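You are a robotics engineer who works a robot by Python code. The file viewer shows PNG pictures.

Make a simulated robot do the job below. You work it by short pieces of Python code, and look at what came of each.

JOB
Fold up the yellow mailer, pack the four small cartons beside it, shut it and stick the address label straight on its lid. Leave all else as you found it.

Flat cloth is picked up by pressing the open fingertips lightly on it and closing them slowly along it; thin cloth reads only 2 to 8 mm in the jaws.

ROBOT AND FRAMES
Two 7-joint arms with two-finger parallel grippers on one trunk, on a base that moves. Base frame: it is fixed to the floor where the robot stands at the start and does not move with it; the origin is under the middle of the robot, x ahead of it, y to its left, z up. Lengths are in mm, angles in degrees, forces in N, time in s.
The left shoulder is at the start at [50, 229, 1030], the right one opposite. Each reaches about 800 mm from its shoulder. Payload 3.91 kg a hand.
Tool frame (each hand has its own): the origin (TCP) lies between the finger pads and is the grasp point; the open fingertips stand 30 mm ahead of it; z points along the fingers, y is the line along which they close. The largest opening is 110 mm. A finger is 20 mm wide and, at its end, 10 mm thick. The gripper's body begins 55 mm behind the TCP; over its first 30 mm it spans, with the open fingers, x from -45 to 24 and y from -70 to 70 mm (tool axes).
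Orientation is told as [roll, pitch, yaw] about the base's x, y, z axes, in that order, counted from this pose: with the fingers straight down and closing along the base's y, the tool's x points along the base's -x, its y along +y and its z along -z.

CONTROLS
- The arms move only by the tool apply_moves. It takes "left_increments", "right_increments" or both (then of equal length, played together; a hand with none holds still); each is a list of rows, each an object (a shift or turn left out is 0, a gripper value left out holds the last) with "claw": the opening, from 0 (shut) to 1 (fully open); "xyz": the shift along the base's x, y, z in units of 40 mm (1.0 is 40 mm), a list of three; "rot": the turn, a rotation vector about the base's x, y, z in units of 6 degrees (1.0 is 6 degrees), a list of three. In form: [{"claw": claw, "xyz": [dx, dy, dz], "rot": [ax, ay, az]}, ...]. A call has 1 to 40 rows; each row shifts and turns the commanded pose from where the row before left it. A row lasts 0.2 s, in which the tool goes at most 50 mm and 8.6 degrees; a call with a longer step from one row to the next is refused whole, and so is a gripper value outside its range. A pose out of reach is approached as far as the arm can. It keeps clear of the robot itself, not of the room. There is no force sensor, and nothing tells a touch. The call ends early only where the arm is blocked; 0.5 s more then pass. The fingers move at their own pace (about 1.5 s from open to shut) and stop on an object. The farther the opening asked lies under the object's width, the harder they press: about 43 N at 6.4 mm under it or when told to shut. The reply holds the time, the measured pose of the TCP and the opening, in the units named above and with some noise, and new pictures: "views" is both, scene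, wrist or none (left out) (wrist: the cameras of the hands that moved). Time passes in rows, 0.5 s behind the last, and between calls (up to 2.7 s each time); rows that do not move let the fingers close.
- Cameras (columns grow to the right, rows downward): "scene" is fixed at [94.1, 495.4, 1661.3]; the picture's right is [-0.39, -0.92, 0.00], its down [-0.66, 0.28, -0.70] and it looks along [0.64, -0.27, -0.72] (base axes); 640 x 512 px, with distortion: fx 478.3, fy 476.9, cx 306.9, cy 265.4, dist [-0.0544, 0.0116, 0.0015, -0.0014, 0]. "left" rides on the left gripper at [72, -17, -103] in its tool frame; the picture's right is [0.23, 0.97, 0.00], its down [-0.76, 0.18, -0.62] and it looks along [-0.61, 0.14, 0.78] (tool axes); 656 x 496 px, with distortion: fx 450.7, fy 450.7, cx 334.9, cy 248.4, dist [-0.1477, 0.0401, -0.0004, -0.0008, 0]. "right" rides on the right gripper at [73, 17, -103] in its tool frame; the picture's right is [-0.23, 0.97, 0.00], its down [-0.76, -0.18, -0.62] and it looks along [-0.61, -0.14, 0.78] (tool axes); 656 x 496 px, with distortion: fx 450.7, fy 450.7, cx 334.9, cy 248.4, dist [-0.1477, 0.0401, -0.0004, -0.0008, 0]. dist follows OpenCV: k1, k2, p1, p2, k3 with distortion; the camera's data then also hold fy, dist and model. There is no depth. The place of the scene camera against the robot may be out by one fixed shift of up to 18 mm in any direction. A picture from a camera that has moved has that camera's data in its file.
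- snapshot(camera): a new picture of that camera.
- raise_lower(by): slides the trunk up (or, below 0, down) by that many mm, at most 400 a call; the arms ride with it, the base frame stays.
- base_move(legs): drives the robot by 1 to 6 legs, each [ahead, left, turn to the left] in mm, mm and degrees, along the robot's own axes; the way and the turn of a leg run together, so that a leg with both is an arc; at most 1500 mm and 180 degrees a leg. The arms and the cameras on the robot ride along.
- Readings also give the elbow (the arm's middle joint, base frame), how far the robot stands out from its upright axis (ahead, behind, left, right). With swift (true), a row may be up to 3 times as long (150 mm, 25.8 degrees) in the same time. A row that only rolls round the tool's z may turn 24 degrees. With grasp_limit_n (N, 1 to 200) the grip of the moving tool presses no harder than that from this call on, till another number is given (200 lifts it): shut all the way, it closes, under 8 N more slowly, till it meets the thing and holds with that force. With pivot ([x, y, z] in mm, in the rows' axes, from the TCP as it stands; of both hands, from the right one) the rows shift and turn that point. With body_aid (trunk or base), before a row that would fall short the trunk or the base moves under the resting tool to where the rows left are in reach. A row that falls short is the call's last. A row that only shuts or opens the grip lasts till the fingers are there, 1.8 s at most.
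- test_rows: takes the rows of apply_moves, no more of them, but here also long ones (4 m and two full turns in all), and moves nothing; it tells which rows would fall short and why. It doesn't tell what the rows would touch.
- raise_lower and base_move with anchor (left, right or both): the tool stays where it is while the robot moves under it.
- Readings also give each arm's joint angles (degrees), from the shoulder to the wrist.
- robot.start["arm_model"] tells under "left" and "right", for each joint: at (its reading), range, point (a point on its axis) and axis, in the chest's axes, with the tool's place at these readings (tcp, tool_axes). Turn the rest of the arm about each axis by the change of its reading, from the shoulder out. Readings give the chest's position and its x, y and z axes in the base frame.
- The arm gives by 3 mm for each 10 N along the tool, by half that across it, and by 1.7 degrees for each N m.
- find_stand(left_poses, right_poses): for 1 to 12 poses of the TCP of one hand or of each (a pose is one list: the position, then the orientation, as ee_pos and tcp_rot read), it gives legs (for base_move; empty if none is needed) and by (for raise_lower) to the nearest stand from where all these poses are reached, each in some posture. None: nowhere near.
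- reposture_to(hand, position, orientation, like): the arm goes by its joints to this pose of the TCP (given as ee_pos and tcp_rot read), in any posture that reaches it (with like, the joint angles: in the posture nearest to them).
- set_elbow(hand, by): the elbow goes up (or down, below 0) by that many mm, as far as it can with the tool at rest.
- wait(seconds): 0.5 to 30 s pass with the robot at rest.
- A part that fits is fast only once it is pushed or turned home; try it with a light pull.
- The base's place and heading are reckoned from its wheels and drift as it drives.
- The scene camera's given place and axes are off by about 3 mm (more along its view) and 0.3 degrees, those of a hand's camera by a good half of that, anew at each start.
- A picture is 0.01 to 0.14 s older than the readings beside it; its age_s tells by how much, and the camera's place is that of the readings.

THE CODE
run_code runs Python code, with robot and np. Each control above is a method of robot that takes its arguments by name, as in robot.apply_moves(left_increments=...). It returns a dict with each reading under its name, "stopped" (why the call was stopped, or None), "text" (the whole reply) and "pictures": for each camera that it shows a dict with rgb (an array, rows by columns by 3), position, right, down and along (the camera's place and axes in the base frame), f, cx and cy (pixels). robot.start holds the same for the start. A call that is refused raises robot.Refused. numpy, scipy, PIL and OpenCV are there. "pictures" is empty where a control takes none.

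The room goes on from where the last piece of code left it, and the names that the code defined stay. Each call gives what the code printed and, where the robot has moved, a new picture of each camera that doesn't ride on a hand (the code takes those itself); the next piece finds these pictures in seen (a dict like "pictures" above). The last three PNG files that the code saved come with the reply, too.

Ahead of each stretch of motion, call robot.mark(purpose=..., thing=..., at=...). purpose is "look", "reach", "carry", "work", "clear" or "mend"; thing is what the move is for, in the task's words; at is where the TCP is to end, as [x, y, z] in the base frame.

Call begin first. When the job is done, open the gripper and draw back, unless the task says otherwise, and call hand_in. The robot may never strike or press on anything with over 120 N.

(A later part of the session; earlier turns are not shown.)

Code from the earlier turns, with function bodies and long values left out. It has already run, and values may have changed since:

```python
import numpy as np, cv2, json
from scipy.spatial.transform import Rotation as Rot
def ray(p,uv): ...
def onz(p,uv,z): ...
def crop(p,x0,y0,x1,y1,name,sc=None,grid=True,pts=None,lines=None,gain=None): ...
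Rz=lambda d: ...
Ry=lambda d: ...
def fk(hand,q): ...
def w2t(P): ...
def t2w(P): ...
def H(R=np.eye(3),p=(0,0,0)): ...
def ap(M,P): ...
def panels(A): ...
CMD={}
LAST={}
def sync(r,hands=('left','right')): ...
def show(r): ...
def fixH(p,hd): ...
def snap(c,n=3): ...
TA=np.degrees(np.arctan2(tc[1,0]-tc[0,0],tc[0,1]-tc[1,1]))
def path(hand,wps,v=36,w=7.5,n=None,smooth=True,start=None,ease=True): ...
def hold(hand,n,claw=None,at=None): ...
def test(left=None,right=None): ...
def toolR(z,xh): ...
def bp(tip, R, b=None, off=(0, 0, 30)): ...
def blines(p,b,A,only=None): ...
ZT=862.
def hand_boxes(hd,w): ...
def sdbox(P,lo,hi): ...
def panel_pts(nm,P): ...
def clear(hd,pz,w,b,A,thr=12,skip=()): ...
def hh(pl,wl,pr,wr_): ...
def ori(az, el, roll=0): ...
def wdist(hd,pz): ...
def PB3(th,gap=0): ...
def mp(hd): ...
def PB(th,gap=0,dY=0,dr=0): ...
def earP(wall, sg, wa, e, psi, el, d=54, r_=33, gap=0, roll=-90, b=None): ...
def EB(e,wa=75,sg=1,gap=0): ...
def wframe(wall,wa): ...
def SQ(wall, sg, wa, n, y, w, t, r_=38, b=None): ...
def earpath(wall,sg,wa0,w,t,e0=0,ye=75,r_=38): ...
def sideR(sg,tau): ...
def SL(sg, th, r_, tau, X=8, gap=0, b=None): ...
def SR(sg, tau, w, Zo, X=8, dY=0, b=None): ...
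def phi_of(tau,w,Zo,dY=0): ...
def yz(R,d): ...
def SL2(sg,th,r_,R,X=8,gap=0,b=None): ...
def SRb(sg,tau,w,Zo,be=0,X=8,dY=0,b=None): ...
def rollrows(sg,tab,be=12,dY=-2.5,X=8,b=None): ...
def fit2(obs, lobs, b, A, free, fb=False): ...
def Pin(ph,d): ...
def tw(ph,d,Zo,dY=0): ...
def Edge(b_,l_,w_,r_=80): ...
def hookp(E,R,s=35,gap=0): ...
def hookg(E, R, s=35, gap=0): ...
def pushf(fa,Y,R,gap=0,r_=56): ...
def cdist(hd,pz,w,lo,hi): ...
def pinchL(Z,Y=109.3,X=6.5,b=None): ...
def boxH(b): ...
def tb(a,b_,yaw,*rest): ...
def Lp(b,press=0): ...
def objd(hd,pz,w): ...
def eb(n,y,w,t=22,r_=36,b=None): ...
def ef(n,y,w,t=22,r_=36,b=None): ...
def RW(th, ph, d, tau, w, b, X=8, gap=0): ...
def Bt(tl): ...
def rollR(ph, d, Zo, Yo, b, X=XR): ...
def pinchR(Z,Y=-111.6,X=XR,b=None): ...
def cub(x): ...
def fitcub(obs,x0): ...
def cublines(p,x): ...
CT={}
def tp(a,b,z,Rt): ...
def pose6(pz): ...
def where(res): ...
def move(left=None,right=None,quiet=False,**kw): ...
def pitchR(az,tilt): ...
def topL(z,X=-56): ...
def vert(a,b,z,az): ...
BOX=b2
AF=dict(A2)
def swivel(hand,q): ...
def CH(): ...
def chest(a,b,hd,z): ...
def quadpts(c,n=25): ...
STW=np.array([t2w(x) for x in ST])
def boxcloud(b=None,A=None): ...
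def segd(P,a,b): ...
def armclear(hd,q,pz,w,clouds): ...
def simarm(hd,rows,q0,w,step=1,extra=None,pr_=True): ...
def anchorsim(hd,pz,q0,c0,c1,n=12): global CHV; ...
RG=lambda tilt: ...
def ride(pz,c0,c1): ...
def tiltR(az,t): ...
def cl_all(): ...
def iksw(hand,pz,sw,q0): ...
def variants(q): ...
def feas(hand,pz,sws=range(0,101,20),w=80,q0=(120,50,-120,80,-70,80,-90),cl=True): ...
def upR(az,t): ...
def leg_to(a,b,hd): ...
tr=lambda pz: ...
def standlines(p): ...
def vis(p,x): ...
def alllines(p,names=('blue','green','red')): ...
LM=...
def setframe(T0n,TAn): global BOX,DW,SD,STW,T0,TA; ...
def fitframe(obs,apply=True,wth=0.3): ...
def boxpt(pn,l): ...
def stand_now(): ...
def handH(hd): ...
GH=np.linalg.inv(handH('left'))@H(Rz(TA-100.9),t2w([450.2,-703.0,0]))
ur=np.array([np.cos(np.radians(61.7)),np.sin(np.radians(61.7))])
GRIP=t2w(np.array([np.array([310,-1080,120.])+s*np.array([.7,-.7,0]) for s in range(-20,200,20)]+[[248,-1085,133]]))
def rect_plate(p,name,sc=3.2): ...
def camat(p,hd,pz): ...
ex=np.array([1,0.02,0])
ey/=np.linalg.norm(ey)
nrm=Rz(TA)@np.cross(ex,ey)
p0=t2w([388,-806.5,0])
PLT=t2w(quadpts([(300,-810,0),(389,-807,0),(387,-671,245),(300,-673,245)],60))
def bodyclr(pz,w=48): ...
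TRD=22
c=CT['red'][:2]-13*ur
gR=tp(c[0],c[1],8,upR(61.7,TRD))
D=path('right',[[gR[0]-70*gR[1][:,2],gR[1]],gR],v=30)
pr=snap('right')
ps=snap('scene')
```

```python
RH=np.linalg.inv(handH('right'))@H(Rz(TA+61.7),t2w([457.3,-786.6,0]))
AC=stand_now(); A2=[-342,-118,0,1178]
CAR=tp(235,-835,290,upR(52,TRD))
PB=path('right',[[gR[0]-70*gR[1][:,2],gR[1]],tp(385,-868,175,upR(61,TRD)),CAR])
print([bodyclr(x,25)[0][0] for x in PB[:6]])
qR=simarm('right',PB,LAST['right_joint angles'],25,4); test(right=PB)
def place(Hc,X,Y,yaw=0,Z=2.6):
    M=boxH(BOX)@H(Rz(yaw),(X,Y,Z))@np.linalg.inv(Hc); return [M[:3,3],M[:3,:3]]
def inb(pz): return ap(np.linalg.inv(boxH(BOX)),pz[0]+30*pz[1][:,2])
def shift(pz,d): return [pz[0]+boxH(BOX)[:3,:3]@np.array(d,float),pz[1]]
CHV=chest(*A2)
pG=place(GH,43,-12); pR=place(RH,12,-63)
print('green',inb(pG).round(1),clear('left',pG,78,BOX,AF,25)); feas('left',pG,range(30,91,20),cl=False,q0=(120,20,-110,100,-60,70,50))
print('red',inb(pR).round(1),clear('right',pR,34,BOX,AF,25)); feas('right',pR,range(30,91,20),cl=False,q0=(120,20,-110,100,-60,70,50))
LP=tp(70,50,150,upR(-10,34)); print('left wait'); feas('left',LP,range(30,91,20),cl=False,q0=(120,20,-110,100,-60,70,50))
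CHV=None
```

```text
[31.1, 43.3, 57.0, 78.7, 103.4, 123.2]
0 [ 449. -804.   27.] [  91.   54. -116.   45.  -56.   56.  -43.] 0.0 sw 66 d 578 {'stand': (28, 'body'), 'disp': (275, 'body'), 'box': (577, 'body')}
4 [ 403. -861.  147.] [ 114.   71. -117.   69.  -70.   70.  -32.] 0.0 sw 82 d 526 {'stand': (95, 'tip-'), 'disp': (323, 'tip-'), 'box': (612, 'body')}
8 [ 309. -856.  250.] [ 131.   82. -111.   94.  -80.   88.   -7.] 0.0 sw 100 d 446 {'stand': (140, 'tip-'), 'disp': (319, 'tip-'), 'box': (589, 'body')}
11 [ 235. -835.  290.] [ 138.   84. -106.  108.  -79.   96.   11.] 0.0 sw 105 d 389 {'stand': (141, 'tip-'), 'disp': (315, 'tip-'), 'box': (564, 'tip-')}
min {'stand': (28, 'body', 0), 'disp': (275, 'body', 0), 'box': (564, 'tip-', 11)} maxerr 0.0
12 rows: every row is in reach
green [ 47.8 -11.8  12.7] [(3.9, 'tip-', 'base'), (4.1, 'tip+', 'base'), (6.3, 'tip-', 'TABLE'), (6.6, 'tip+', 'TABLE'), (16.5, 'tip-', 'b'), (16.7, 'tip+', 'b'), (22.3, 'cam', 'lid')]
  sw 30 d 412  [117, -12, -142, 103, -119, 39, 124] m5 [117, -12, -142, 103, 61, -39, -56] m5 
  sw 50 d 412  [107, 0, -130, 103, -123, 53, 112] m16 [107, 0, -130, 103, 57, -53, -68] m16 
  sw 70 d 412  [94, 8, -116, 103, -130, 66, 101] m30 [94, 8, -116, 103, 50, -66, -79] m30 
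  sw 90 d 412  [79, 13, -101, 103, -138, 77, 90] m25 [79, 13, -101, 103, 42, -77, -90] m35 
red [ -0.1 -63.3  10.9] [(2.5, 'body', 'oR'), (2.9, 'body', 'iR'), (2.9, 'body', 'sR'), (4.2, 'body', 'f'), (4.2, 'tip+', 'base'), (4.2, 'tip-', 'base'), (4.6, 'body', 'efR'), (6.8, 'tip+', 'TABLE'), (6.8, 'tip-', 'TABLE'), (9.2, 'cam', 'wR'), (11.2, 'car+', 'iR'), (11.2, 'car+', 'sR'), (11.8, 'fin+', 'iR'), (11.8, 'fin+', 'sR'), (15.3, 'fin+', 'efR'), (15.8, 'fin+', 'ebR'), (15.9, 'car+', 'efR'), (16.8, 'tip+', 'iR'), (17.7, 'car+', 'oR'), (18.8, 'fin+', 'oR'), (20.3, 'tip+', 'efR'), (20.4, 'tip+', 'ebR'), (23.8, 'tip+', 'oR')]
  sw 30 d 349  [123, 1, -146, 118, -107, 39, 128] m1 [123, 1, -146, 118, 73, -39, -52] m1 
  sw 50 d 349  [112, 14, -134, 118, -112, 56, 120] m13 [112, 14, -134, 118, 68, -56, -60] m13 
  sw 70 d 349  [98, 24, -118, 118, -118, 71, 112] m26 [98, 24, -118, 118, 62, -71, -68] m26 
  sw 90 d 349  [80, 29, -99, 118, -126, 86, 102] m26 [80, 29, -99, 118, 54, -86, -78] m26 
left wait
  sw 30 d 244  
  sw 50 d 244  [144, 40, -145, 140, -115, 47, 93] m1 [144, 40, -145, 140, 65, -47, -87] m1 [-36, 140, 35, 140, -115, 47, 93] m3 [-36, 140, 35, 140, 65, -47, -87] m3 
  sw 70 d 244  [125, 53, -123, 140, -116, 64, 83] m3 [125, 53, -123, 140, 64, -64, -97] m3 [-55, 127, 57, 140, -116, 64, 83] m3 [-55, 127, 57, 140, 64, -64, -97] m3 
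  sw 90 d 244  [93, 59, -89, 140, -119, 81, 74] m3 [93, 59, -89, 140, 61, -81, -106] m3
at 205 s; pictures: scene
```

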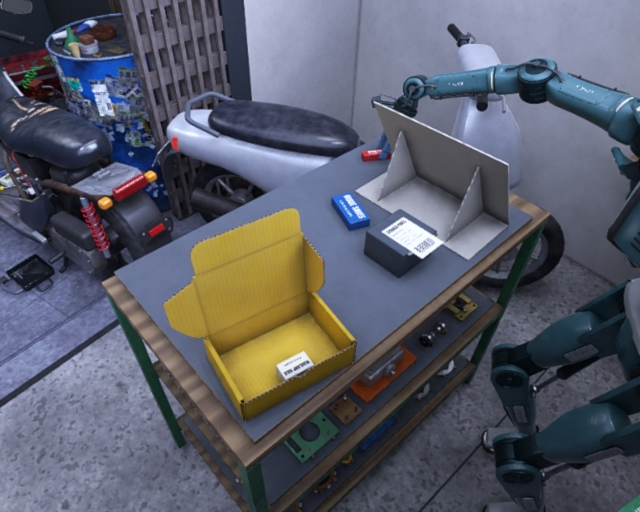

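```python
robot.mark(purpose='carry',thing='red carton',at=[float(v) for v in CAR[0]])
r=move(right=PB)
AC=stand_now()
LP=tp(62,15,165,upR(-25,18))
CHV=chest(*A2); feas('left',LP,range(40,91,10),cl=False,q0=(120,20,-110,100,-60,70,50))
qs,e=iksw('left',LP,-65,[120,30,-120,120,-100,70,70]); print(qs.round(),e)
PG=path('left',[shift([pG[0]-150*pG[1][:,2],pG[1]],(40,0,0)),[pG[0]-70*pG[1][:,2],pG[1]],pG],start=LP)
simarm('left',PG,qs,70,3)
CHV=None
LPn=ride(LP,A2,AC); print(w2t(LPn[0]).round())
q0=np.array(LAST['left_joint angles'])
for s in np.linspace(0,1,7):
    q=q0*(1-s)+qs*s; p_,R_,_=fk('left',q); pz=[ap(CH(),p_),CH()[:3,:3]@R_]
    print(round(s,2),w2t(pz[0]+30*pz[1][:,2]).round(),armclear('left',q,pz,70,cl_all()))
qR=np.array(LAST['right_joint angles'])
for s in np.linspace(0,1,9):
    c=np.array(AC)*(1-s)+np.array(A2)*s; c[0]-=4*s*(1-s)*50; CHV=chest(*c)
    print(round(s,2),armclear('left',qs,ride(LPn,AC,c),69,cl_all()),armclear('right',qR,ride(CMD['right'],AC,c),25,{'stand':STW,'grip':GRIP}))
CHV=None
```

```text
t 207.5 stopped None
left [  83.7   44.4 1069.3] [   0.3   20.  -176.5] w 67.3 err [-0.1  0.  -0.2] [0. 0. 0.] q [ 62. 141. -68. 127. -52.  72. -67.] elb [ -85. -236. 1291.]
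right [ 926.5 -291.7 1179.7] [   0.    22.1 -110.2] w 23.2 err [ 1.26 -1.11 -0.12] [ 0.09 -0.03  0.14] q [ 137.   84. -106.  108.  -79.   96.   10.] elb [ 845. -616. 1215.]
  sw 40 d 305  [149, 29, -145, 128, -69, 39, 47] m1 [149, 29, -145, 128, 111, -39, -133] m1 [-31, 151, 35, 128, -69, 39, 47] m-4 [-31, 151, 35, 128, 111, -39, -133] m-4 
  sw 50 d 305  [143, 36, -137, 128, -76, 48, 51] m10 [143, 36, -137, 128, 104, -48, -129] m10 [-37, 144, 43, 128, -76, 48, 51] m2 [-37, 144, 43, 128, 104, -48, -129] m2 
  sw 60 d 305  [134, 41, -127, 128, -81, 57, 53] m16 [134, 41, -127, 128, 99, -57, -127] m16 [-46, 139, 53, 128, -81, 57, 53] m8 [-46, 139, 53, 128, 99, -57, -127] m8 
  sw 70 d 305  [124, 46, -115, 128, -86, 66, 54] m16 [124, 46, -115, 128, 94, -66, -126] m16 [-56, 134, 65, 128, -86, 66, 54] m9 [-56, 134, 65, 128, 94, -66, -126] m9 
  sw 80 d 305  [111, 49, -101, 128, -90, 75, 54] m16 [111, 49, -101, 128, 90, -75, -126] m16 [-69, 131, 79, 128, -90, 75, 54] m-2 [-69, 131, 79, 128, 90, -75, -126] m-2 
  sw 90 d 305  [98, 49, -86, 128, -95, 84, 54] m16 [98, 49, -86, 128, 85, -84, -126] m16 
[ 129.   44. -121.  128.  -84.   61.   54.] 4.70128211696173e-13
0 [ 65.  -4. 165.] [ 129.   40. -120.  127.  -85.   60.   59.] 0.0 sw -63 d 308 {'stand': (601, 'tip+'), 'disp': (429, 'tip+'), 'box': (92, 'tip+')}
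3 [  82. -109.  157.] [ 125.   18. -116.  120.  -96.   58.   86.] 0.0 sw -54 d 340 {'stand': (498, 'tip+'), 'disp': (325, 'tip+'), 'box': (84, 'cam')}
6 [  98. -148.   86.] [ 115.    5. -122.  115. -116.   60.  111.] 0.0 sw -52 d 361 {'stand': (442, 'tip+'), 'disp': (274, 'tip+'), 'box': (56, 'fin+')}
9 [ 138. -155.   13.] [ 105.    1. -128.  103. -124.   55.  110.] 0.0 sw -53 d 412 {'stand': (426, 'fin+'), 'disp': (259, 'body'), 'box': (17, 'tip-')}
min {'stand': (426, 'fin+', 9), 'disp': (259, 'body', 9), 'box': (17, 'tip-', 9)} maxerr 0.0
[-100. -407.  195.]
0.0 [-461. -272.  180.] {'stand': (416, 'up'), 'disp': (485, 'up'), 'box': (452, 'tip-')}
0.17 [-381. -276.  145.] {'stand': (416, 'up'), 'disp': (466, 'tip+'), 'box': (368, 'tip-')}
0.33 [-296. -295.  132.] {'stand': (416, 'up'), 'disp': (378, 'tip+'), 'box': (283, 'tip-')}
0.5 [-219. -326.  136.] {'stand': (379, 'tip+'), 'disp': (298, 'tip+'), 'box': (216, 'tip-')}
0.67 [-160. -362.  147.] {'stand': (322, 'tip+'), 'disp': (234, 'tip+'), 'box': (181, 'tip-')}
0.83 [-119. -392.  157.] {'stand': (279, 'body'), 'disp': (190, 'tip+'), 'box': (176, 'tip-')}
1.0 [ -91. -405.  167.] {'stand': (236, 'body'), 'disp': (162, 'tip+'), 'box': (182, 'tip-')}
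0.0 {'stand': (236, 'body'), 'disp': (162, 'tip+'), 'box': (182, 'tip-')} {'stand': (141, 'tip-'), 'grip': (224, 'elb')}
0.12 {'stand': (289, 'body'), 'disp': (178, 'tip+'), 'box': (144, 'tip-')} {'stand': (111, 'tip-'), 'grip': (259, 'elb')}
0.25 {'stand': (342, 'body'), 'disp': (205, 'tip+'), 'box': (121, 'tip-')} {'stand': (80, 'tip-'), 'grip': (302, 'elb')}
0.38 {'stand': (392, 'tip+'), 'disp': (239, 'tip+'), 'box': (114, 'tip-')} {'stand': (55, 'tip-'), 'grip': (351, 'elb')}
0.5 {'stand': (436, 'tip+'), 'disp': (276, 'tip+'), 'box': (107, 'tip+')} {'stand': (40, 'tip-'), 'grip': (403, 'elb')}
0.62 {'stand': (482, 'tip+'), 'disp': (316, 'tip+'), 'box': (103, 'tip-')} {'stand': (39, 'tip+'), 'grip': (445, 'body')}
0.75 {'stand': (527, 'tip+'), 'disp': (359, 'tip+'), 'box': (97, 'tip-')} {'stand': (56, 'tip+'), 'grip': (489, 'body')}
0.88 {'stand': (574, 'tip+'), 'disp': (402, 'tip+'), 'box': (93, 'tip-')} {'stand': (92, 'tip+'), 'grip': (534, 'body')}
1.0 {'stand': (620, 'tip+'), 'disp': (448, 'tip+'), 'box': (92, 'tip+')} {'stand': (129, 'body'), 'grip': (582, 'body')}
at 208 s; pictures: scene
```

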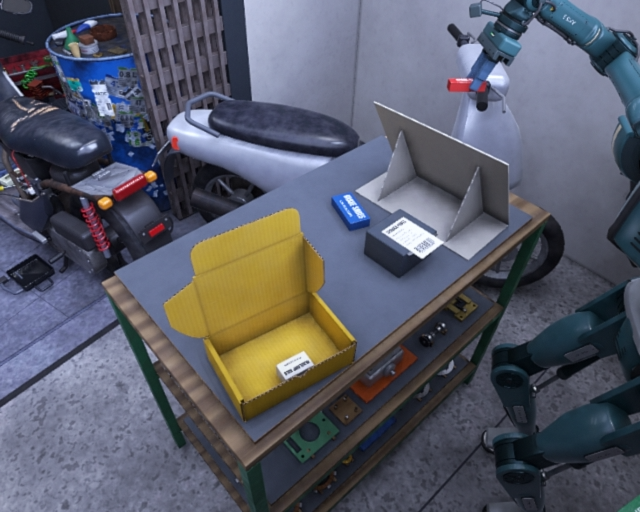

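```python
robot.mark(purpose='carry',thing='green and red cartons',at=[float(v) for v in LP[0]])
p6=pose6(LPn)
r=robot.reposture_to(hand='left',position=p6[:3],orientation=p6[3:],like=[float(v) for v in qs]); LAST.update(r); sync(r,('left',)); show(r)
assert not r['stopped'] and r['left_width']>60
leg=leg_to(-345,-118,0); print(leg)
r=robot.base_move(legs=[leg]); LAST.update(r); sync(r); print(r['text'])
print(np.round(stand_now(),1))
pr=snap('right'); pl=snap('left'); ps=snap('scene')
crop(pr,0,0,656,496,'r.png',2,lines=alllines(pr,['blue']))
crop(pl,0,0,656,496,'l.png',2,lines=blines(pl,BOX,AF,only=['f','oR','oL','b','wL','lid','base']))
```

```text
t 211.5 stopped None
left [ 478.2   24.8 1057.1] [   0.    18.2 -151. ] w 67.3 err [0. 0. 0.] [0. 0. 0.] q [ 126.   45. -118.  128.  -86.   63.   54.] elb [ 146.   76. 1312.]
right [ 926.7 -291.5 1179.3] [  -0.1   21.9 -110.1] w 23.2 err [ 1.46 -0.91 -0.52] [-0.06  0.12  0.28] q [ 144.   83. -115.  108.  -78.   94.   10.] elb [ 844. -619. 1218.]
[194.6284225754873, 613.9564910521779, -36.33944932163987]
t: 217.4
left_ee_pos: [497.1, 478.8, 1056.4]
left_tcp_rot: [0.1, 18.2, 171.4]
left_width: 67.3
left_joint angles: [126.3, 45.3, -118.1, 127.8, -85.6, 63.4, 54.2]
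left_elbow: [266.9, 722.1, 1309.1]
right_ee_pos: [658.8, -44.5, 1178.7]
right_tcp_rot: [-0.1, 22.0, -147.6]
right_width: 23.2
right_joint angles: [144.4, 83.4, -114.7, 108.2, -78.5, 94.3, 10.1]
right_elbow: [391.8, -254.2, 1220.4]
trunk travel left (down, up): [-401.0, 102.0]
robot x, y, heading: [156.0, 236.3, 16.6]
stands out: [456.0, 295.0, 505.0, 596.0]
chest position: [156.2, 235.2, 1180.6]
chest axes: [[0.9591, 0.2831, 0.0], [-0.2831, 0.9591, 0.0005], [0.0001, -0.0005, 1.0]]
[-345.2 -109.5   -1.2 1180.6]
at 217 s; pictures: scene, r.png, l.png
```

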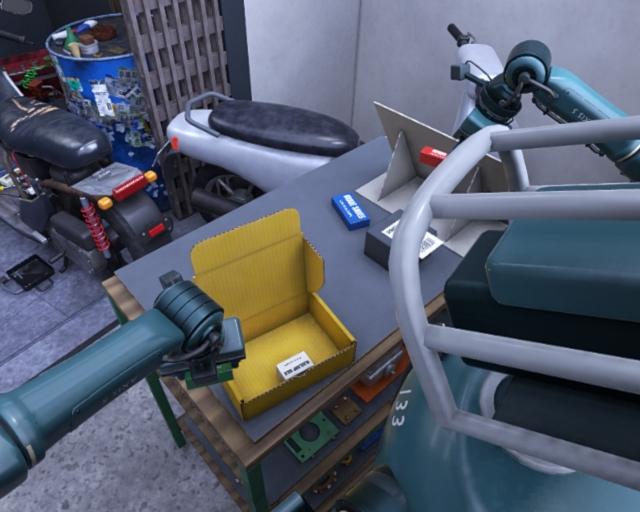

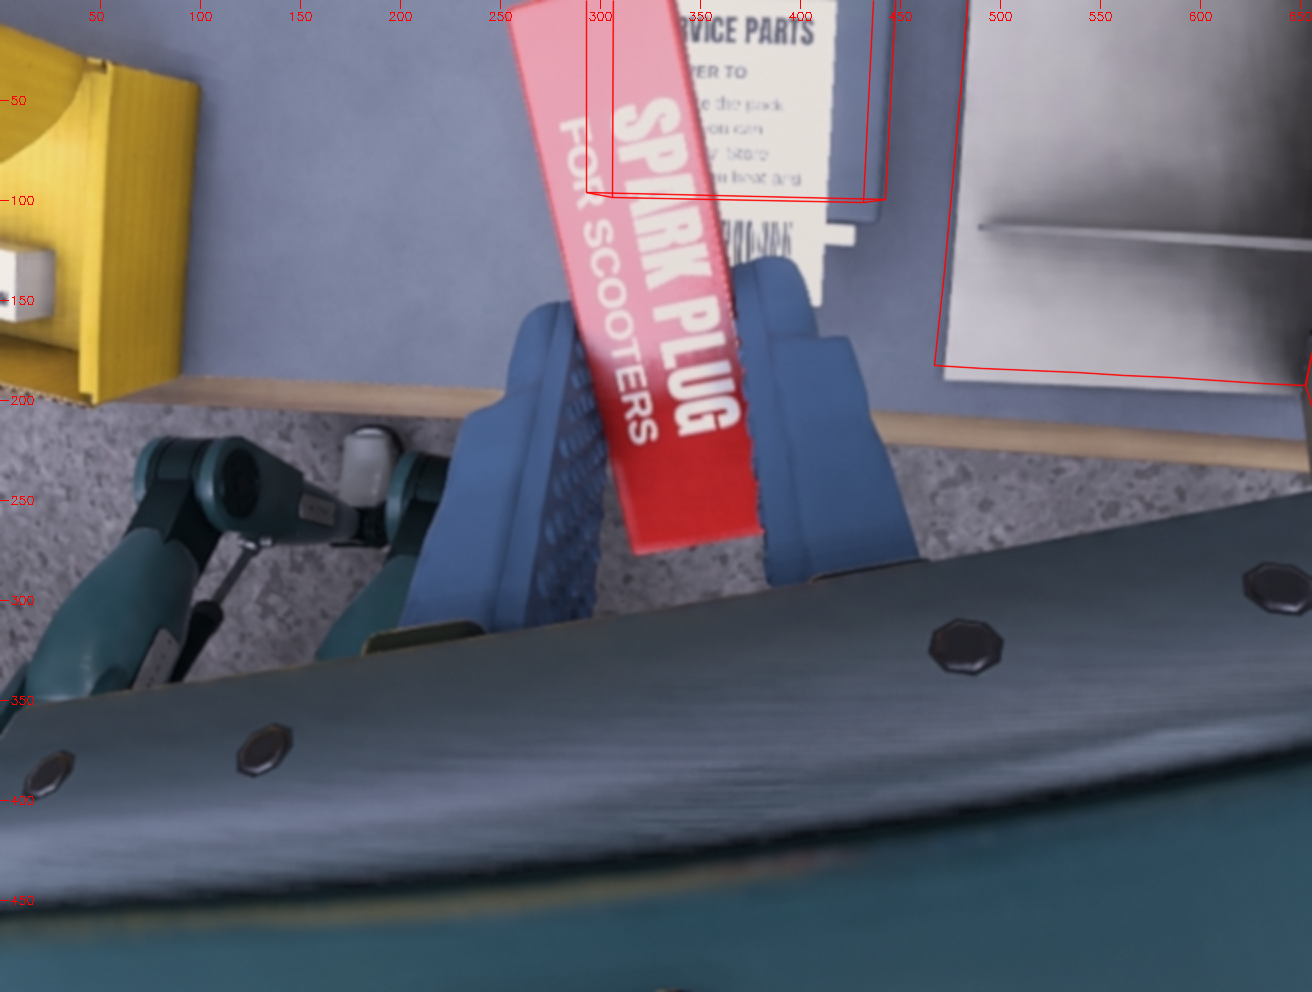

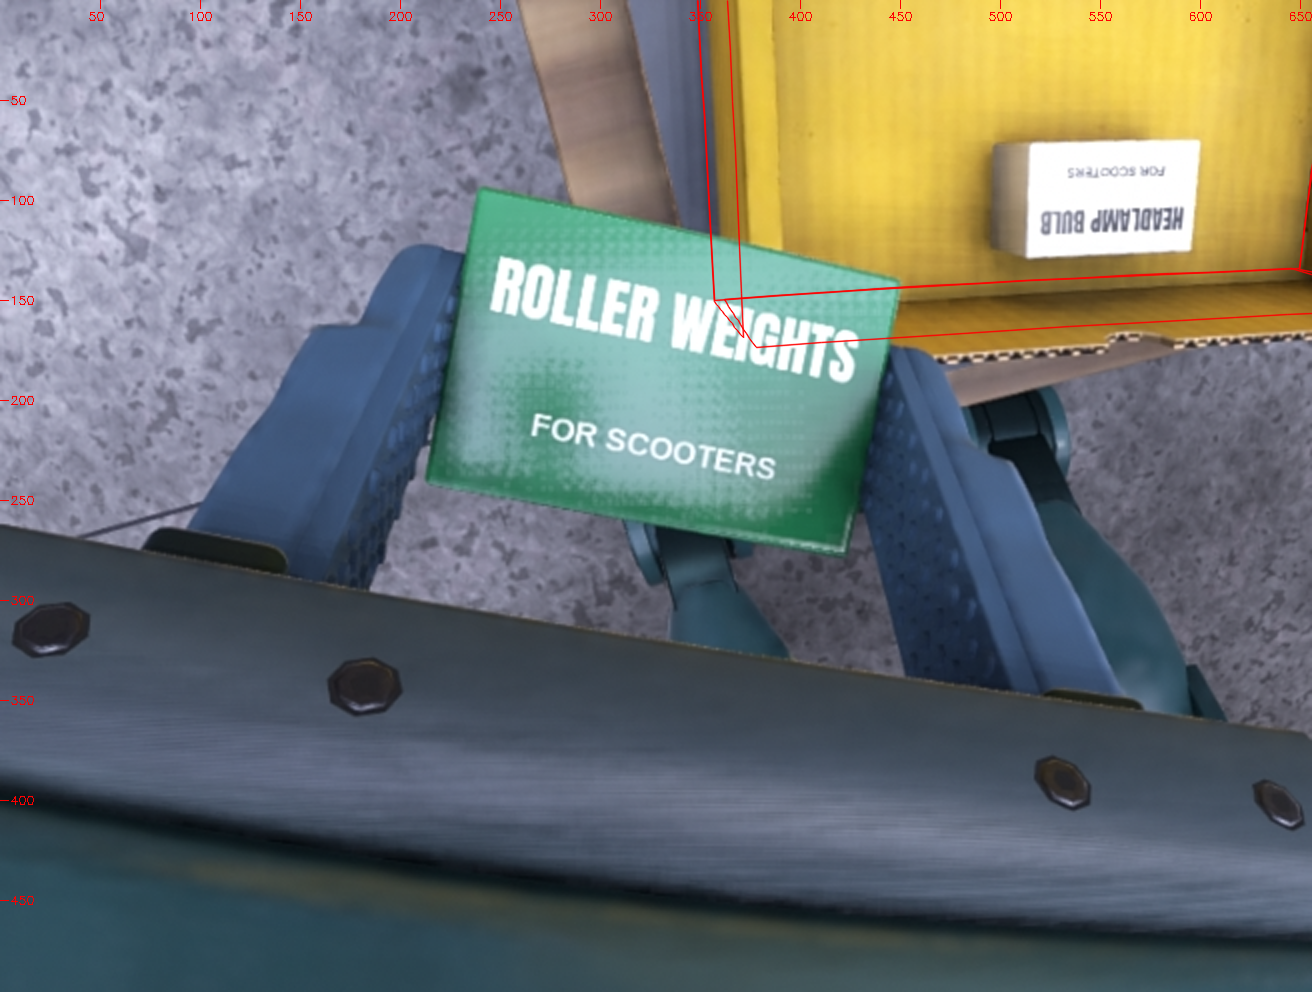

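```python
obs=[(pr,(472,190),LM['st_nl']),(pr,(489.5,113.5),LM['gus1']),(pr,(411,152.7),LM['lb_nr']),(pr,(100,42),boxpt('base',(75,-116.8))),(pr,(90.5,187),boxpt('base',(-75,-116.8)))]
fitframe(obs)
print(np.round(stand_now(),1))
ps=snap('scene')
Bi=np.linalg.inv(boxH(BOX))
print([ap(Bi,onz(pl,uv,ZT+30).ravel()).round(1).tolist() for uv in [(514.5,71.5),(599.5,70.5),(595.5,124.5),(513.5,128.5)]])
print([ap(Bi,onz(pr,uv,ZT+30).ravel()).round(1).tolist() for uv in [(8,126),(7,161)]])
crop(pl,330,0,656,220,'l.png',4,lines=blines(pl,BOX,AF,only=['f','oR','oL','b','iL','base']))
crop(pr,0,0,200,220,'r.png',5,lines=blines(pr,BOX,AF,only=['f','oR','iR','b','wR','base']))
crop(ps,140,170,460,440,'s.png',4,lines=blines(ps,BOX,AF,only=['f','oR','oL','b','wR','lid','tk','wL']))
```

```text
shift(table) [-6.8  0.6] rot -0.23 res [-1.9  0.2  0.7 -0.4  2.1 -0.2  0.1  0.3 -1.7  0.4 -0.1]
SD [ 3.55  6.48 -1.2 ]
[-339.8 -111.7   -1.  1180.6]
[[-21.0, 15.3, 30.0], [-21.0, -45.7, 30.0], [-56.5, -46.5, 30.0], [-57.2, 14.3, 30.0]]
[[-21.6, -37.9, 30.0], [-58.2, -37.2, 30.0]]
at 217 s; pictures: l.png, r.png, s.png
```

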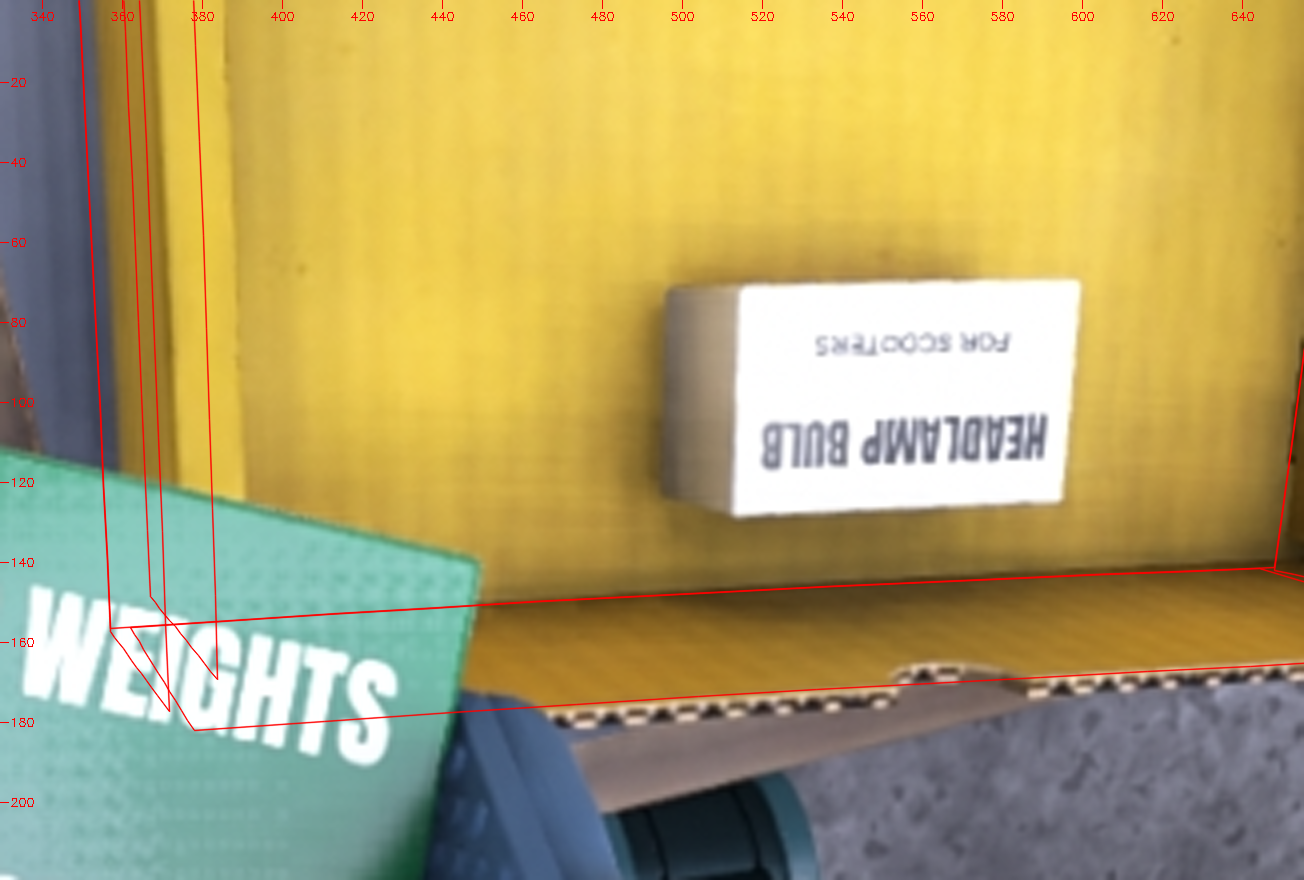

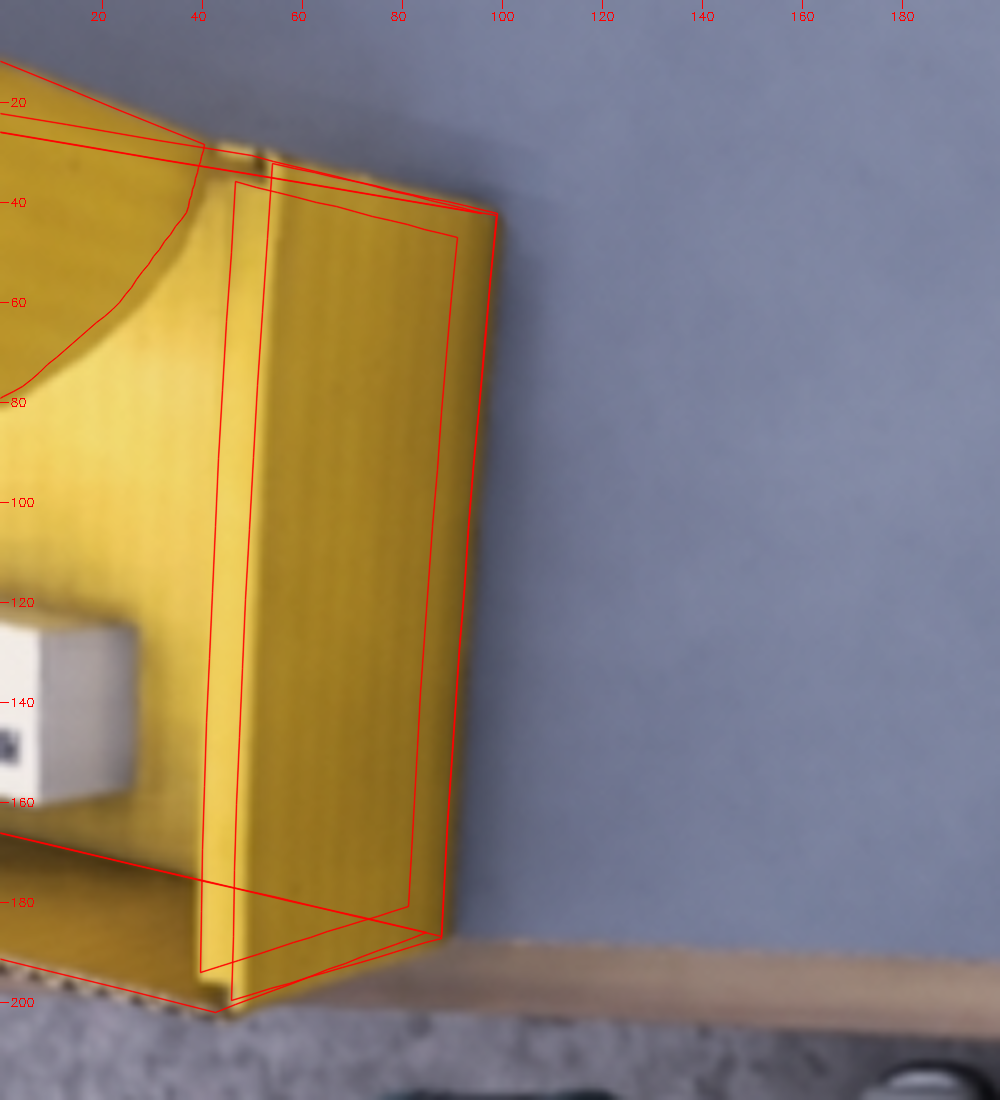

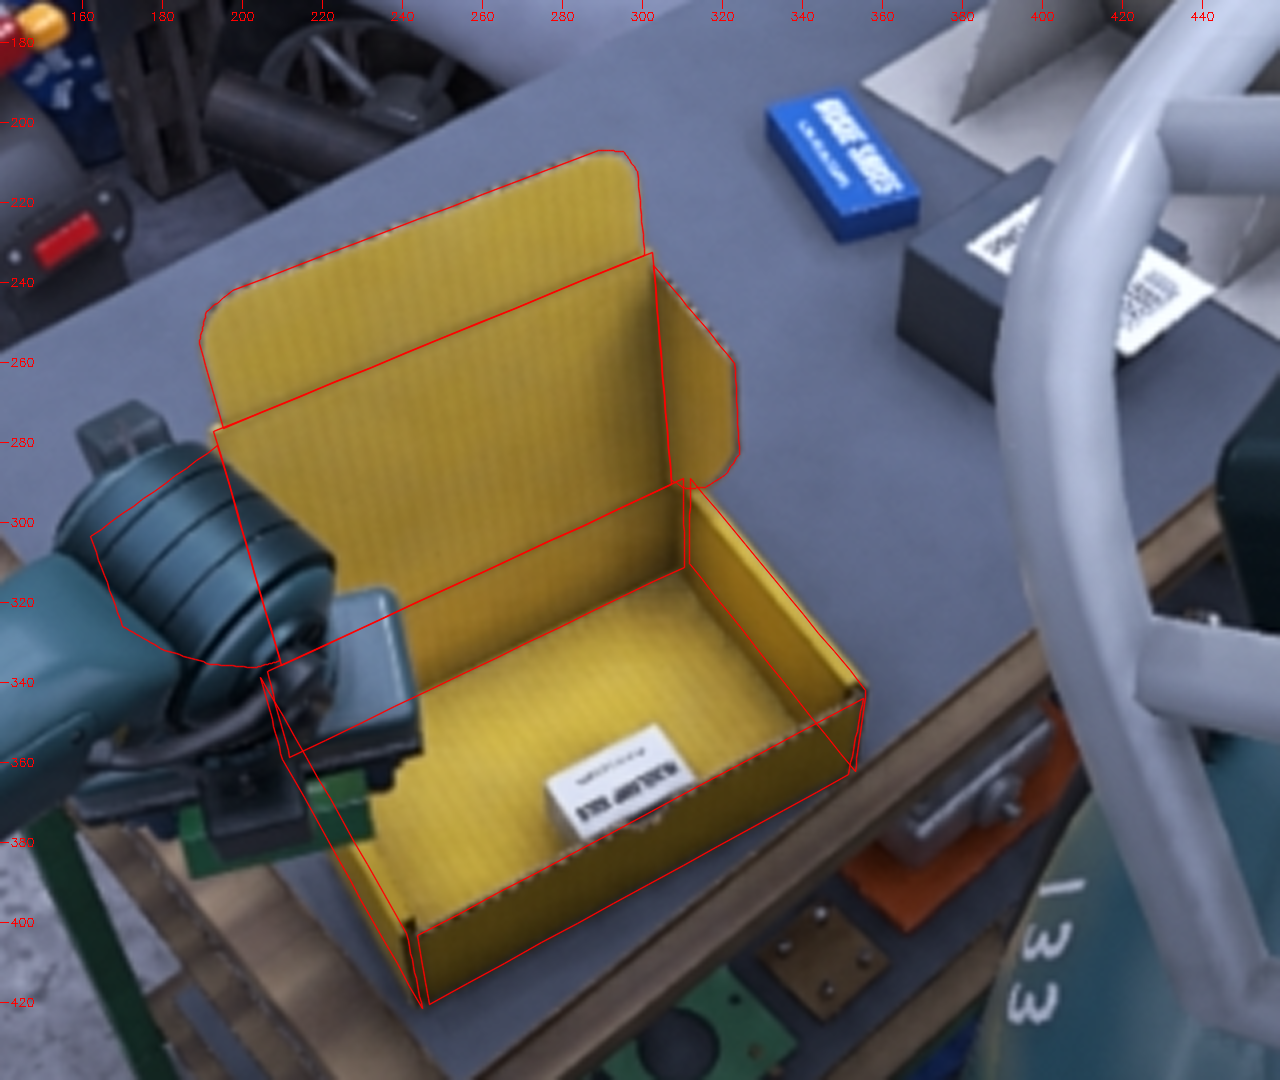

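```python
_fixH0=fixH
def fixH(p,hd):
    q=_fixH0(p,hd)
    if hd=='left':
        Rr=Rot.from_rotvec(-np.radians(0.85)*np.array(q['down'],float)).as_matrix(); q=dict(q)
        for k in ('right','down','along'): q[k]=Rr@np.array(q[k],float)
    return q
pl=snap('left')
print([ap(Bi,onz(pl,uv,ZT+30).ravel()).round(1).tolist() for uv in [(514.5,71.5),(599.5,70.5),(595.5,124.5),(513.5,128.5)]])
def lidH(A=None,b=None): return boxH(BOX if b is None else b)@panels(AF if A is None else A)['lid'][0]
def lp(l,y,n,R,A=None,b=None):
    M=lidH(A,b); Rw=M[:3,:3]@R; return [ap(M,[l,y,n])-30*Rw[:,2],Rw]
RLs=toolR([0,-1,0],[1,0,0]); RRs=toolR([0,1,0],[1,0,0])
def RRf(beta): return toolR([0,1,0],[np.cos(np.radians(beta)),0,-np.sin(np.radians(beta))])
pG=place(GH,43,-12); 
def tiltless(pz,dt,pivot):   # tip the held carton nose down by dt about its far bottom edge
    M=boxH(BOX)@H(p=pivot)@H(Ry(dt))@H(p=-np.array(pivot,float))@np.linalg.inv(boxH(BOX))@H(pz[1],pz[0]); return [M[:3,3],M[:3,:3]]
pR=tiltless(place(RH,13,-63),3.5,(55.5,-63,2.6)); print(inb(pR).round(1),clear('right',pR,34,BOX,AF,14))
CT['blue']=np.array([319.5,-546,-20.1,114.5,54,25])
TB=19
gB=tp(CT['blue'][0],CT['blue'][1],8,tiltR(-20.1,TB)); pB=bp([0,56,10.8],tiltR(0,TB)); print(clear('right',pB,66,BOX,AF,14))
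for tz in (1180,1080):
    c=stand_now(); c[3]=tz; CHV=chest(*c); print('=== trunk',tz)
    for nm,hd,pz,q0 in [('blue','right',gB,(120,40,-120,60,-70,70,-130)),('blue place','right',pB,(120,20,-120,90,-70,70,-100)),
        ('L hold','left',lp(95,92,0,RLs),(120,40,-120,60,-70,70,0)),('L sweep0','left',lp(90,147,-40,RLs),(120,40,-120,60,-70,70,0)),
        ('R wing','right',lp(95,-64,1,RRs),(120,40,-120,90,-70,70,0)),('R flap0','right',lp(165,-50,-36,RRf(37.5)),(120,40,-120,90,-70,70,0)),
        ('R close','right',lp(128,-50,12,RRf(37.5),{**AF,'lid':72}),(120,40,-120,90,-70,70,0))]:
        print(nm); feas(hd,pz,range(35,96,30),cl=False,q0=q0)
CHV=None
```

```text
[[-21.3, 20.1, 30.0], [-21.7, -39.9, 30.0], [-56.8, -40.5, 30.0], [-57.3, 19.3, 30.0]]
[  1.5 -63.3  14.2] [(8.2, 'tip-', 'base'), (8.3, 'tip+', 'base'), (8.5, 'cam', 'wR'), (9.9, 'body', 'iR'), (9.9, 'body', 'sR'), (10.0, 'body', 'oR'), (10.7, 'tip+', 'TABLE'), (10.7, 'tip-', 'TABLE'), (11.8, 'fin+', 'iR'), (11.8, 'fin+', 'sR'), (12.4, 'body', 'efR'), (13.6, 'body', 'f')]
[(3.2, 'fin+', 'iL'), (3.2, 'fin+', 'sL'), (4.6, 'tip+', 'base'), (4.6, 'tip-', 'base'), (6.7, 'fin+', 'efL'), (7.0, 'car+', 'iL'), (7.0, 'car+', 'sL'), (7.0, 'fin+', 'ebL'), (7.2, 'tip+', 'TABLE'), (7.2, 'tip-', 'TABLE'), (8.2, 'tip+', 'iL'), (10.2, 'fin+', 'oL'), (11.0, 'car+', 'oL'), (11.5, 'car+', 'efL'), (11.7, 'tip+', 'ebL'), (11.7, 'tip+', 'efL'), (12.8, 'body', 'iL'), (12.8, 'body', 'oL'), (12.8, 'body', 'sL')]
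=== trunk 1180
blue
  sw 35 d 583  [98, 29, -149, 42, -47, 45, -160] m-2 [98, 29, -149, 42, 133, -45, 20] m-2 
  sw 65 d 583  [89, 36, -116, 42, -79, 54, -154] m18 [89, 36, -116, 42, 101, -54, 26] m30 
  sw 95 d 583  [76, 37, -80, 42, -107, 65, -154] m17 [76, 37, -80, 42, 73, -65, 26] m40 
blue place
  sw 35 d 436  [116, -12, -136, 96, -85, 45, -69] m11 [116, -12, -136, 96, 95, -45, 111] m11 
  sw 65 d 436  [98, 1, -117, 96, -104, 67, -71] m24 [98, 1, -117, 96, 76, -67, 109] m24 
  sw 95 d 436  [77, 7, -95, 96, -122, 88, -80] m26 [77, 7, -95, 96, 58, -88, 100] m26 
L hold
  sw 35 d 541  [100, 23, -150, 63, 49, 83, -125] m-3 [100, 23, -150, 63, -131, -83, 55] m-3 
  sw 65 d 541  [88, 33, -118, 63, 21, 74, -112] m28 [88, 33, -118, 63, -159, -74, 68] m5 
  sw 95 d 541  [69, 36, -82, 63, -9, 72, -95] m42 [69, 36, -82, 63, 171, -72, 85] m-6 
L sweep0
  sw 35 d 594  [88, 19, -146, 34, 47, 96, -113] m1 [88, 19, -146, 34, -133, -96, 67] m1 
  sw 65 d 594  [81, 25, -114, 34, 19, 91, -106] m23 [81, 25, -114, 34, -161, -91, 74] m2 
  sw 95 d 594  [71, 26, -82, 34, -10, 91, -97] m24 [71, 26, -82, 34, 170, -91, 83] m-6 
R wing
  sw 35 d 458  [-69, 146, 22, 90, 62, 67, -142] m-2 [-69, 146, 22, 90, -118, -67, 38] m-2 
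  sw 65 d 458  [93, 50, -124, 90, 32, 51, -125] m23 [93, 50, -124, 90, -148, -51, 55] m16 
  sw 95 d 458  [60, 54, -75, 90, -8, 46, -97] m53 
R flap0
  sw 35 d 485  [-64, 150, 24, 82, 62, 68, -93] m-3 [-64, 150, 24, 82, -118, -68, 87] m-3 
  sw 65 d 485  [101, 45, -124, 82, 32, 53, -77] m23 [101, 45, -124, 82, -148, -53, 103] m15 
  sw 95 d 485  [73, 49, -80, 82, -7, 48, -52] m61 
R close
  sw 35 d 368  
  sw 65 d 368  [84, 57, -128, 113, -139, -40, -13] m18 [84, 57, -128, 113, 41, 40, 167] m5 
  sw 95 d 368  [36, 61, -68, 113, 170, -33, 28] m-6 [36, 61, -68, 113, -10, 33, -152] m20 
=== trunk 1080
blue
  sw 35 d 574  [112, 29, -154, 47, -44, 52, -161] m-6 [112, 29, -154, 47, 136, -52, 19] m-6 [-68, 151, 26, 47, -44, 52, -161] m-3 [-68, 151, 26, 47, 136, -52, 19] m-3 
  sw 65 d 574  [102, 38, -121, 47, -76, 63, -153] m18 [102, 38, -121, 47, 104, -63, 27] m26 
  sw 95 d 574  [87, 40, -84, 47, -103, 75, -153] m18 [87, 40, -84, 47, 77, -75, 27] m40 
blue place
  sw 35 d 424  [128, -6, -128, 99, -72, 52, -80] m16 [128, -6, -128, 99, 108, -52, 100] m16 
  sw 65 d 424  [109, 5, -109, 99, -93, 75, -76] m27 [109, 5, -109, 99, 87, -75, 104] m27 
  sw 95 d 424  [86, 8, -86, 99, -112, 97, -81] m17 [86, 8, -86, 99, 68, -97, 99] m17 
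L hold
  sw 35 d 521  [114, 24, -152, 70, 52, 82, -118] m-5 [114, 24, -152, 70, -128, -82, 62] m-5 
  sw 65 d 521  [101, 36, -121, 70, 24, 71, -104] m26 [101, 36, -121, 70, -156, -71, 76] m8 
  sw 95 d 521  [80, 40, -83, 70, -7, 69, -85] m46 
L sweep0
  sw 35 d 575  [104, 23, -150, 47, 49, 93, -109] m-2 [104, 23, -150, 47, -131, -93, 71] m-2 
  sw 65 d 575  [94, 31, -118, 47, 22, 86, -99] m28 [94, 31, -118, 47, -158, -86, 81] m5 
  sw 95 d 575  [81, 33, -83, 47, -7, 85, -87] m30 
R wing
  sw 35 d 435  [-52, 146, 18, 97, 64, 66, -133] m0 [-52, 146, 18, 97, -116, -66, 47] m0 
  sw 65 d 435  [111, 52, -130, 97, 34, 48, -115] m17 [111, 52, -130, 97, -146, -48, 65] m17 [-69, 128, 50, 97, 34, 48, -115] m-2 [-69, 128, 50, 97, -146, -48, 65] m-2 
  sw 95 d 435  [74, 58, -78, 97, -8, 43, -84] m47 
R flap0
  sw 35 d 477  [-50, 151, 21, 85, 63, 67, -82] m-3 [-50, 151, 21, 85, -117, -67, 98] m-3 
  sw 65 d 477  [115, 45, -127, 85, 33, 52, -66] m20 [115, 45, -127, 85, -147, -52, 114] m16 [-65, 135, 53, 85, 33, 52, -66] m1 [-65, 135, 53, 85, -147, -52, 114] m1 
  sw 95 d 477  [86, 50, -83, 85, -7, 47, -40] m59 
R close
  sw 35 d 319  [-52, 143, 13, 125, -108, -59, -24] m4 [-52, 143, 13, 125, 72, 59, 156] m4 
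  sw 65 d 319  [109, 61, -139, 125, -134, -36, -5] m8 [109, 61, -139, 125, 46, 36, 175] m-2 [-71, 119, 41, 125, -134, -36, -5] m-4 [-71, 119, 41, 125, 46, 36, 175] m-4 
  sw 95 d 319  [49, 68, -68, 125, 169, -27, 45] m-4 [49, 68, -68, 125, -11, 27, -135] m19
at 217 s; pictures: none, as the robot has not moved
```

```python
def cartonclr(pz,Hc,dims,thr=15):
    M=np.linalg.inv(H(pz[1],pz[0])@Hc)@boxH(BOX); lo=np.array([-dims[0]/2,-dims[1]/2,0]); hi=np.array([dims[0]/2,dims[1]/2,dims[2]]); out=[]
    for nm,(Mp,P) in panels(AF).items():
        if nm=='base': continue
        d=sdbox(ap(M@Mp,panel_pts(nm,P)),lo,hi).min()-1.3
        if d<thr: out.append((round(float(d),1),nm))
    return sorted(out)[:2]
pG=place(GH,42,-13,Z=4.0)
PG=path('left',[shift(pG,(-62,45,118)),shift(pG,(-28,4,70)),shift(pG,(-6,0,25)),pG],v=32)
for q in PG: print(inb(q).round(),clear('left',q,69,BOX,AF,16)[:2],cartonclr(q,GH,(46,69,18)))
RW=bp([-75,-255,150],upR(8,20))
PRr=path('right',[RW],n=len(PG))
print(min(hh(a,69,b,25) for a,b in zip(PG,PRr)))
simarm('left',PG,LAST['left_joint angles'],69,20); simarm('right',PRr,LAST['right_joint angles'],25,4)
test(left=PG,right=PRr)
```

```text
[-49. 127. 165.] [] []
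[-42.  98. 159.] [] []
[-34.  70. 151.] [] []
[-22.  45. 139.] [] []
[-10.  22. 125.] [] []
[  4.   2. 106.] [] []
[20. -9. 83.] [] []
[ 34. -12.  56.] [] []
[ 44. -13.  27.] [] [(11.2, 'b')]
[ 47. -13.  14.] [(5.2, 'tip-', 'base'), (5.4, 'tip+', 'base')] [(8.3, 'b')]
(142.7, 'wrist', 'body')
0 [ 66.  -2. 165.] [ 126.   42. -118.  129.  -89.   62.   61.] 0.0 sw -66 d 301 {'stand': (603, 'tip+'), 'disp': (431, 'tip+'), 'box': (91, 'tip+')}
9 [ 137. -156.   14.] [ 100.    4. -124.  103. -126.   60.  108.] 0.0 sw -59 d 410 {'stand': (425, 'fin+'), 'disp': (258, 'body'), 'box': (18, 'tip-')}
min {'stand': (425, 'fin+', 9), 'disp': (258, 'body', 9), 'box': (18, 'tip-', 9)} maxerr 0.0
0 [  61. -517.  280.] [ 144.   84. -115.  112.  -79.   94.   13.] 0.0 sw 104 d 376 {'stand': (129, 'body'), 'disp': (203, 'tip+'), 'box': (263, 'tip-')}
4 [  21. -449.  219.] [ 141.   87. -118.  132.  -85.   89.   37.] 0.0 sw 98 d 284 {'stand': (173, 'body'), 'disp': (148, 'tip+'), 'box': (195, 'tip-')}
7 [ -10. -399.  172.] [ 139.   82. -124.  142.  -90.   83.   57.] 9.0 sw 89 d 236 {'stand': (220, 'elb'), 'disp': (125, 'tip+'), 'box': (163, 'tip-')}
8 [ -20. -382.  157.] [ 143.   75. -133.  142.  -89.   78.   63.] 21.4 sw 81 d 236 {'stand': (217, 'elb'), 'disp': (126, 'tip+'), 'box': (151, 'tip-')}
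9 [ -24. -374.  150.] [ 151.   69. -143.  142.  -88.   72.   66.] 26.4 sw 74 d 236 {'stand': (230, 'elb'), 'disp': (128, 'tip+'), 'box': (142, 'tip-')}
min {'stand': (129, 'body', 0), 'disp': (125, 'tip+', 7), 'box': (142, 'tip-', 9)} maxerr 26.4
10 rows: right hand would fall short: row 9, 10 (row 9: joint 4 at its end (1 is at the shoulder); short by 27.0 mm and 2.0 degrees; the last pose is in reach with the trunk moved by -100.0 mm; with body_aid the robot looks for a place from which the rows are in reach)
at 217 s; pictures: scene
```

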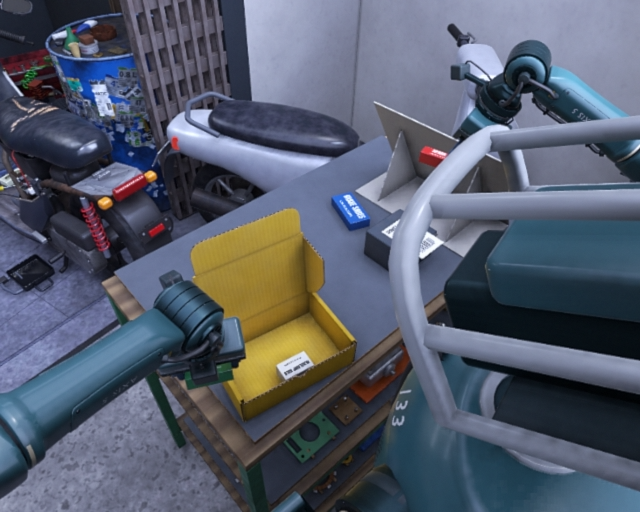

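```python
RW=bp([-25,-265,165],upR(12,9))
PRr=path('right',[RW],n=len(PG))
print(min(hh(a,69,b,25) for a,b in zip(PG,PRr)))
simarm('right',PRr,LAST['right_joint angles'],25,4)
t=test(left=PG,right=PRr)
if 'every row' in t['text']:
    robot.mark(purpose='carry',thing='green carton',at=[float(v) for v in pG[0]])
    r=move(left=PG,right=PRr)
    pl=snap('left'); ps=snap('scene')
    crop(pl,0,0,656,496,'l.png',2,lines=blines(pl,BOX,AF,only=['f','iR','iL','b','base']))
    crop(ps,140,170,460,440,'s.png',4)
```

```text
(153.8, 'wrist', 'body')
0 [  64. -518.  281.] [ 144.   83. -115.  110.  -79.   94.   13.] 0.0 sw 103 d 381 {'stand': (130, 'body'), 'disp': (204, 'tip+'), 'box': (264, 'tip-')}
4 [  45. -459.  226.] [ 140.   80. -119.  122.  -80.   89.   31.] 0.0 sw 93 d 330 {'stand': (160, 'body'), 'disp': (151, 'tip+'), 'box': (197, 'tip-')}
8 [  25. -399.  171.] [ 133.   71. -123.  129.  -82.   82.   51.] 0.0 sw 82 d 296 {'stand': (198, 'elb'), 'disp': (111, 'tip+'), 'box': (133, 'body')}
9 [  23. -393.  165.] [ 132.   70. -123.  130.  -82.   81.   53.] 0.0 sw 81 d 294 {'stand': (195, 'elb'), 'disp': (109, 'tip+'), 'box': (125, 'body')}
min {'stand': (130, 'body', 0), 'disp': (109, 'tip+', 9), 'box': (125, 'body', 9)} maxerr 0.0
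10 rows: every row is in reach
t 219.8 stopped None
left [606.2 335.4 900.2] [   0.2   33.9 -172.3] w 67.3 err [-1.39  2.06 -0.7 ] [-0.03  0.2   0.06] q [ 101.    3. -125.  104. -126.   59.  109.] elb [ 432.  559. 1232.]
right [ 583.6   72.9 1057.6] [  -0.1    9.1 -160.4] w 23.2 err [ 1.24 -1.5   0.97] [ 0.13 -0.06 -0.06] q [ 132.   70. -122.  130.  -83.   82.   53.] elb [ 442. -218. 1255.]
at 220 s; pictures: scene, l.png, s.png
```

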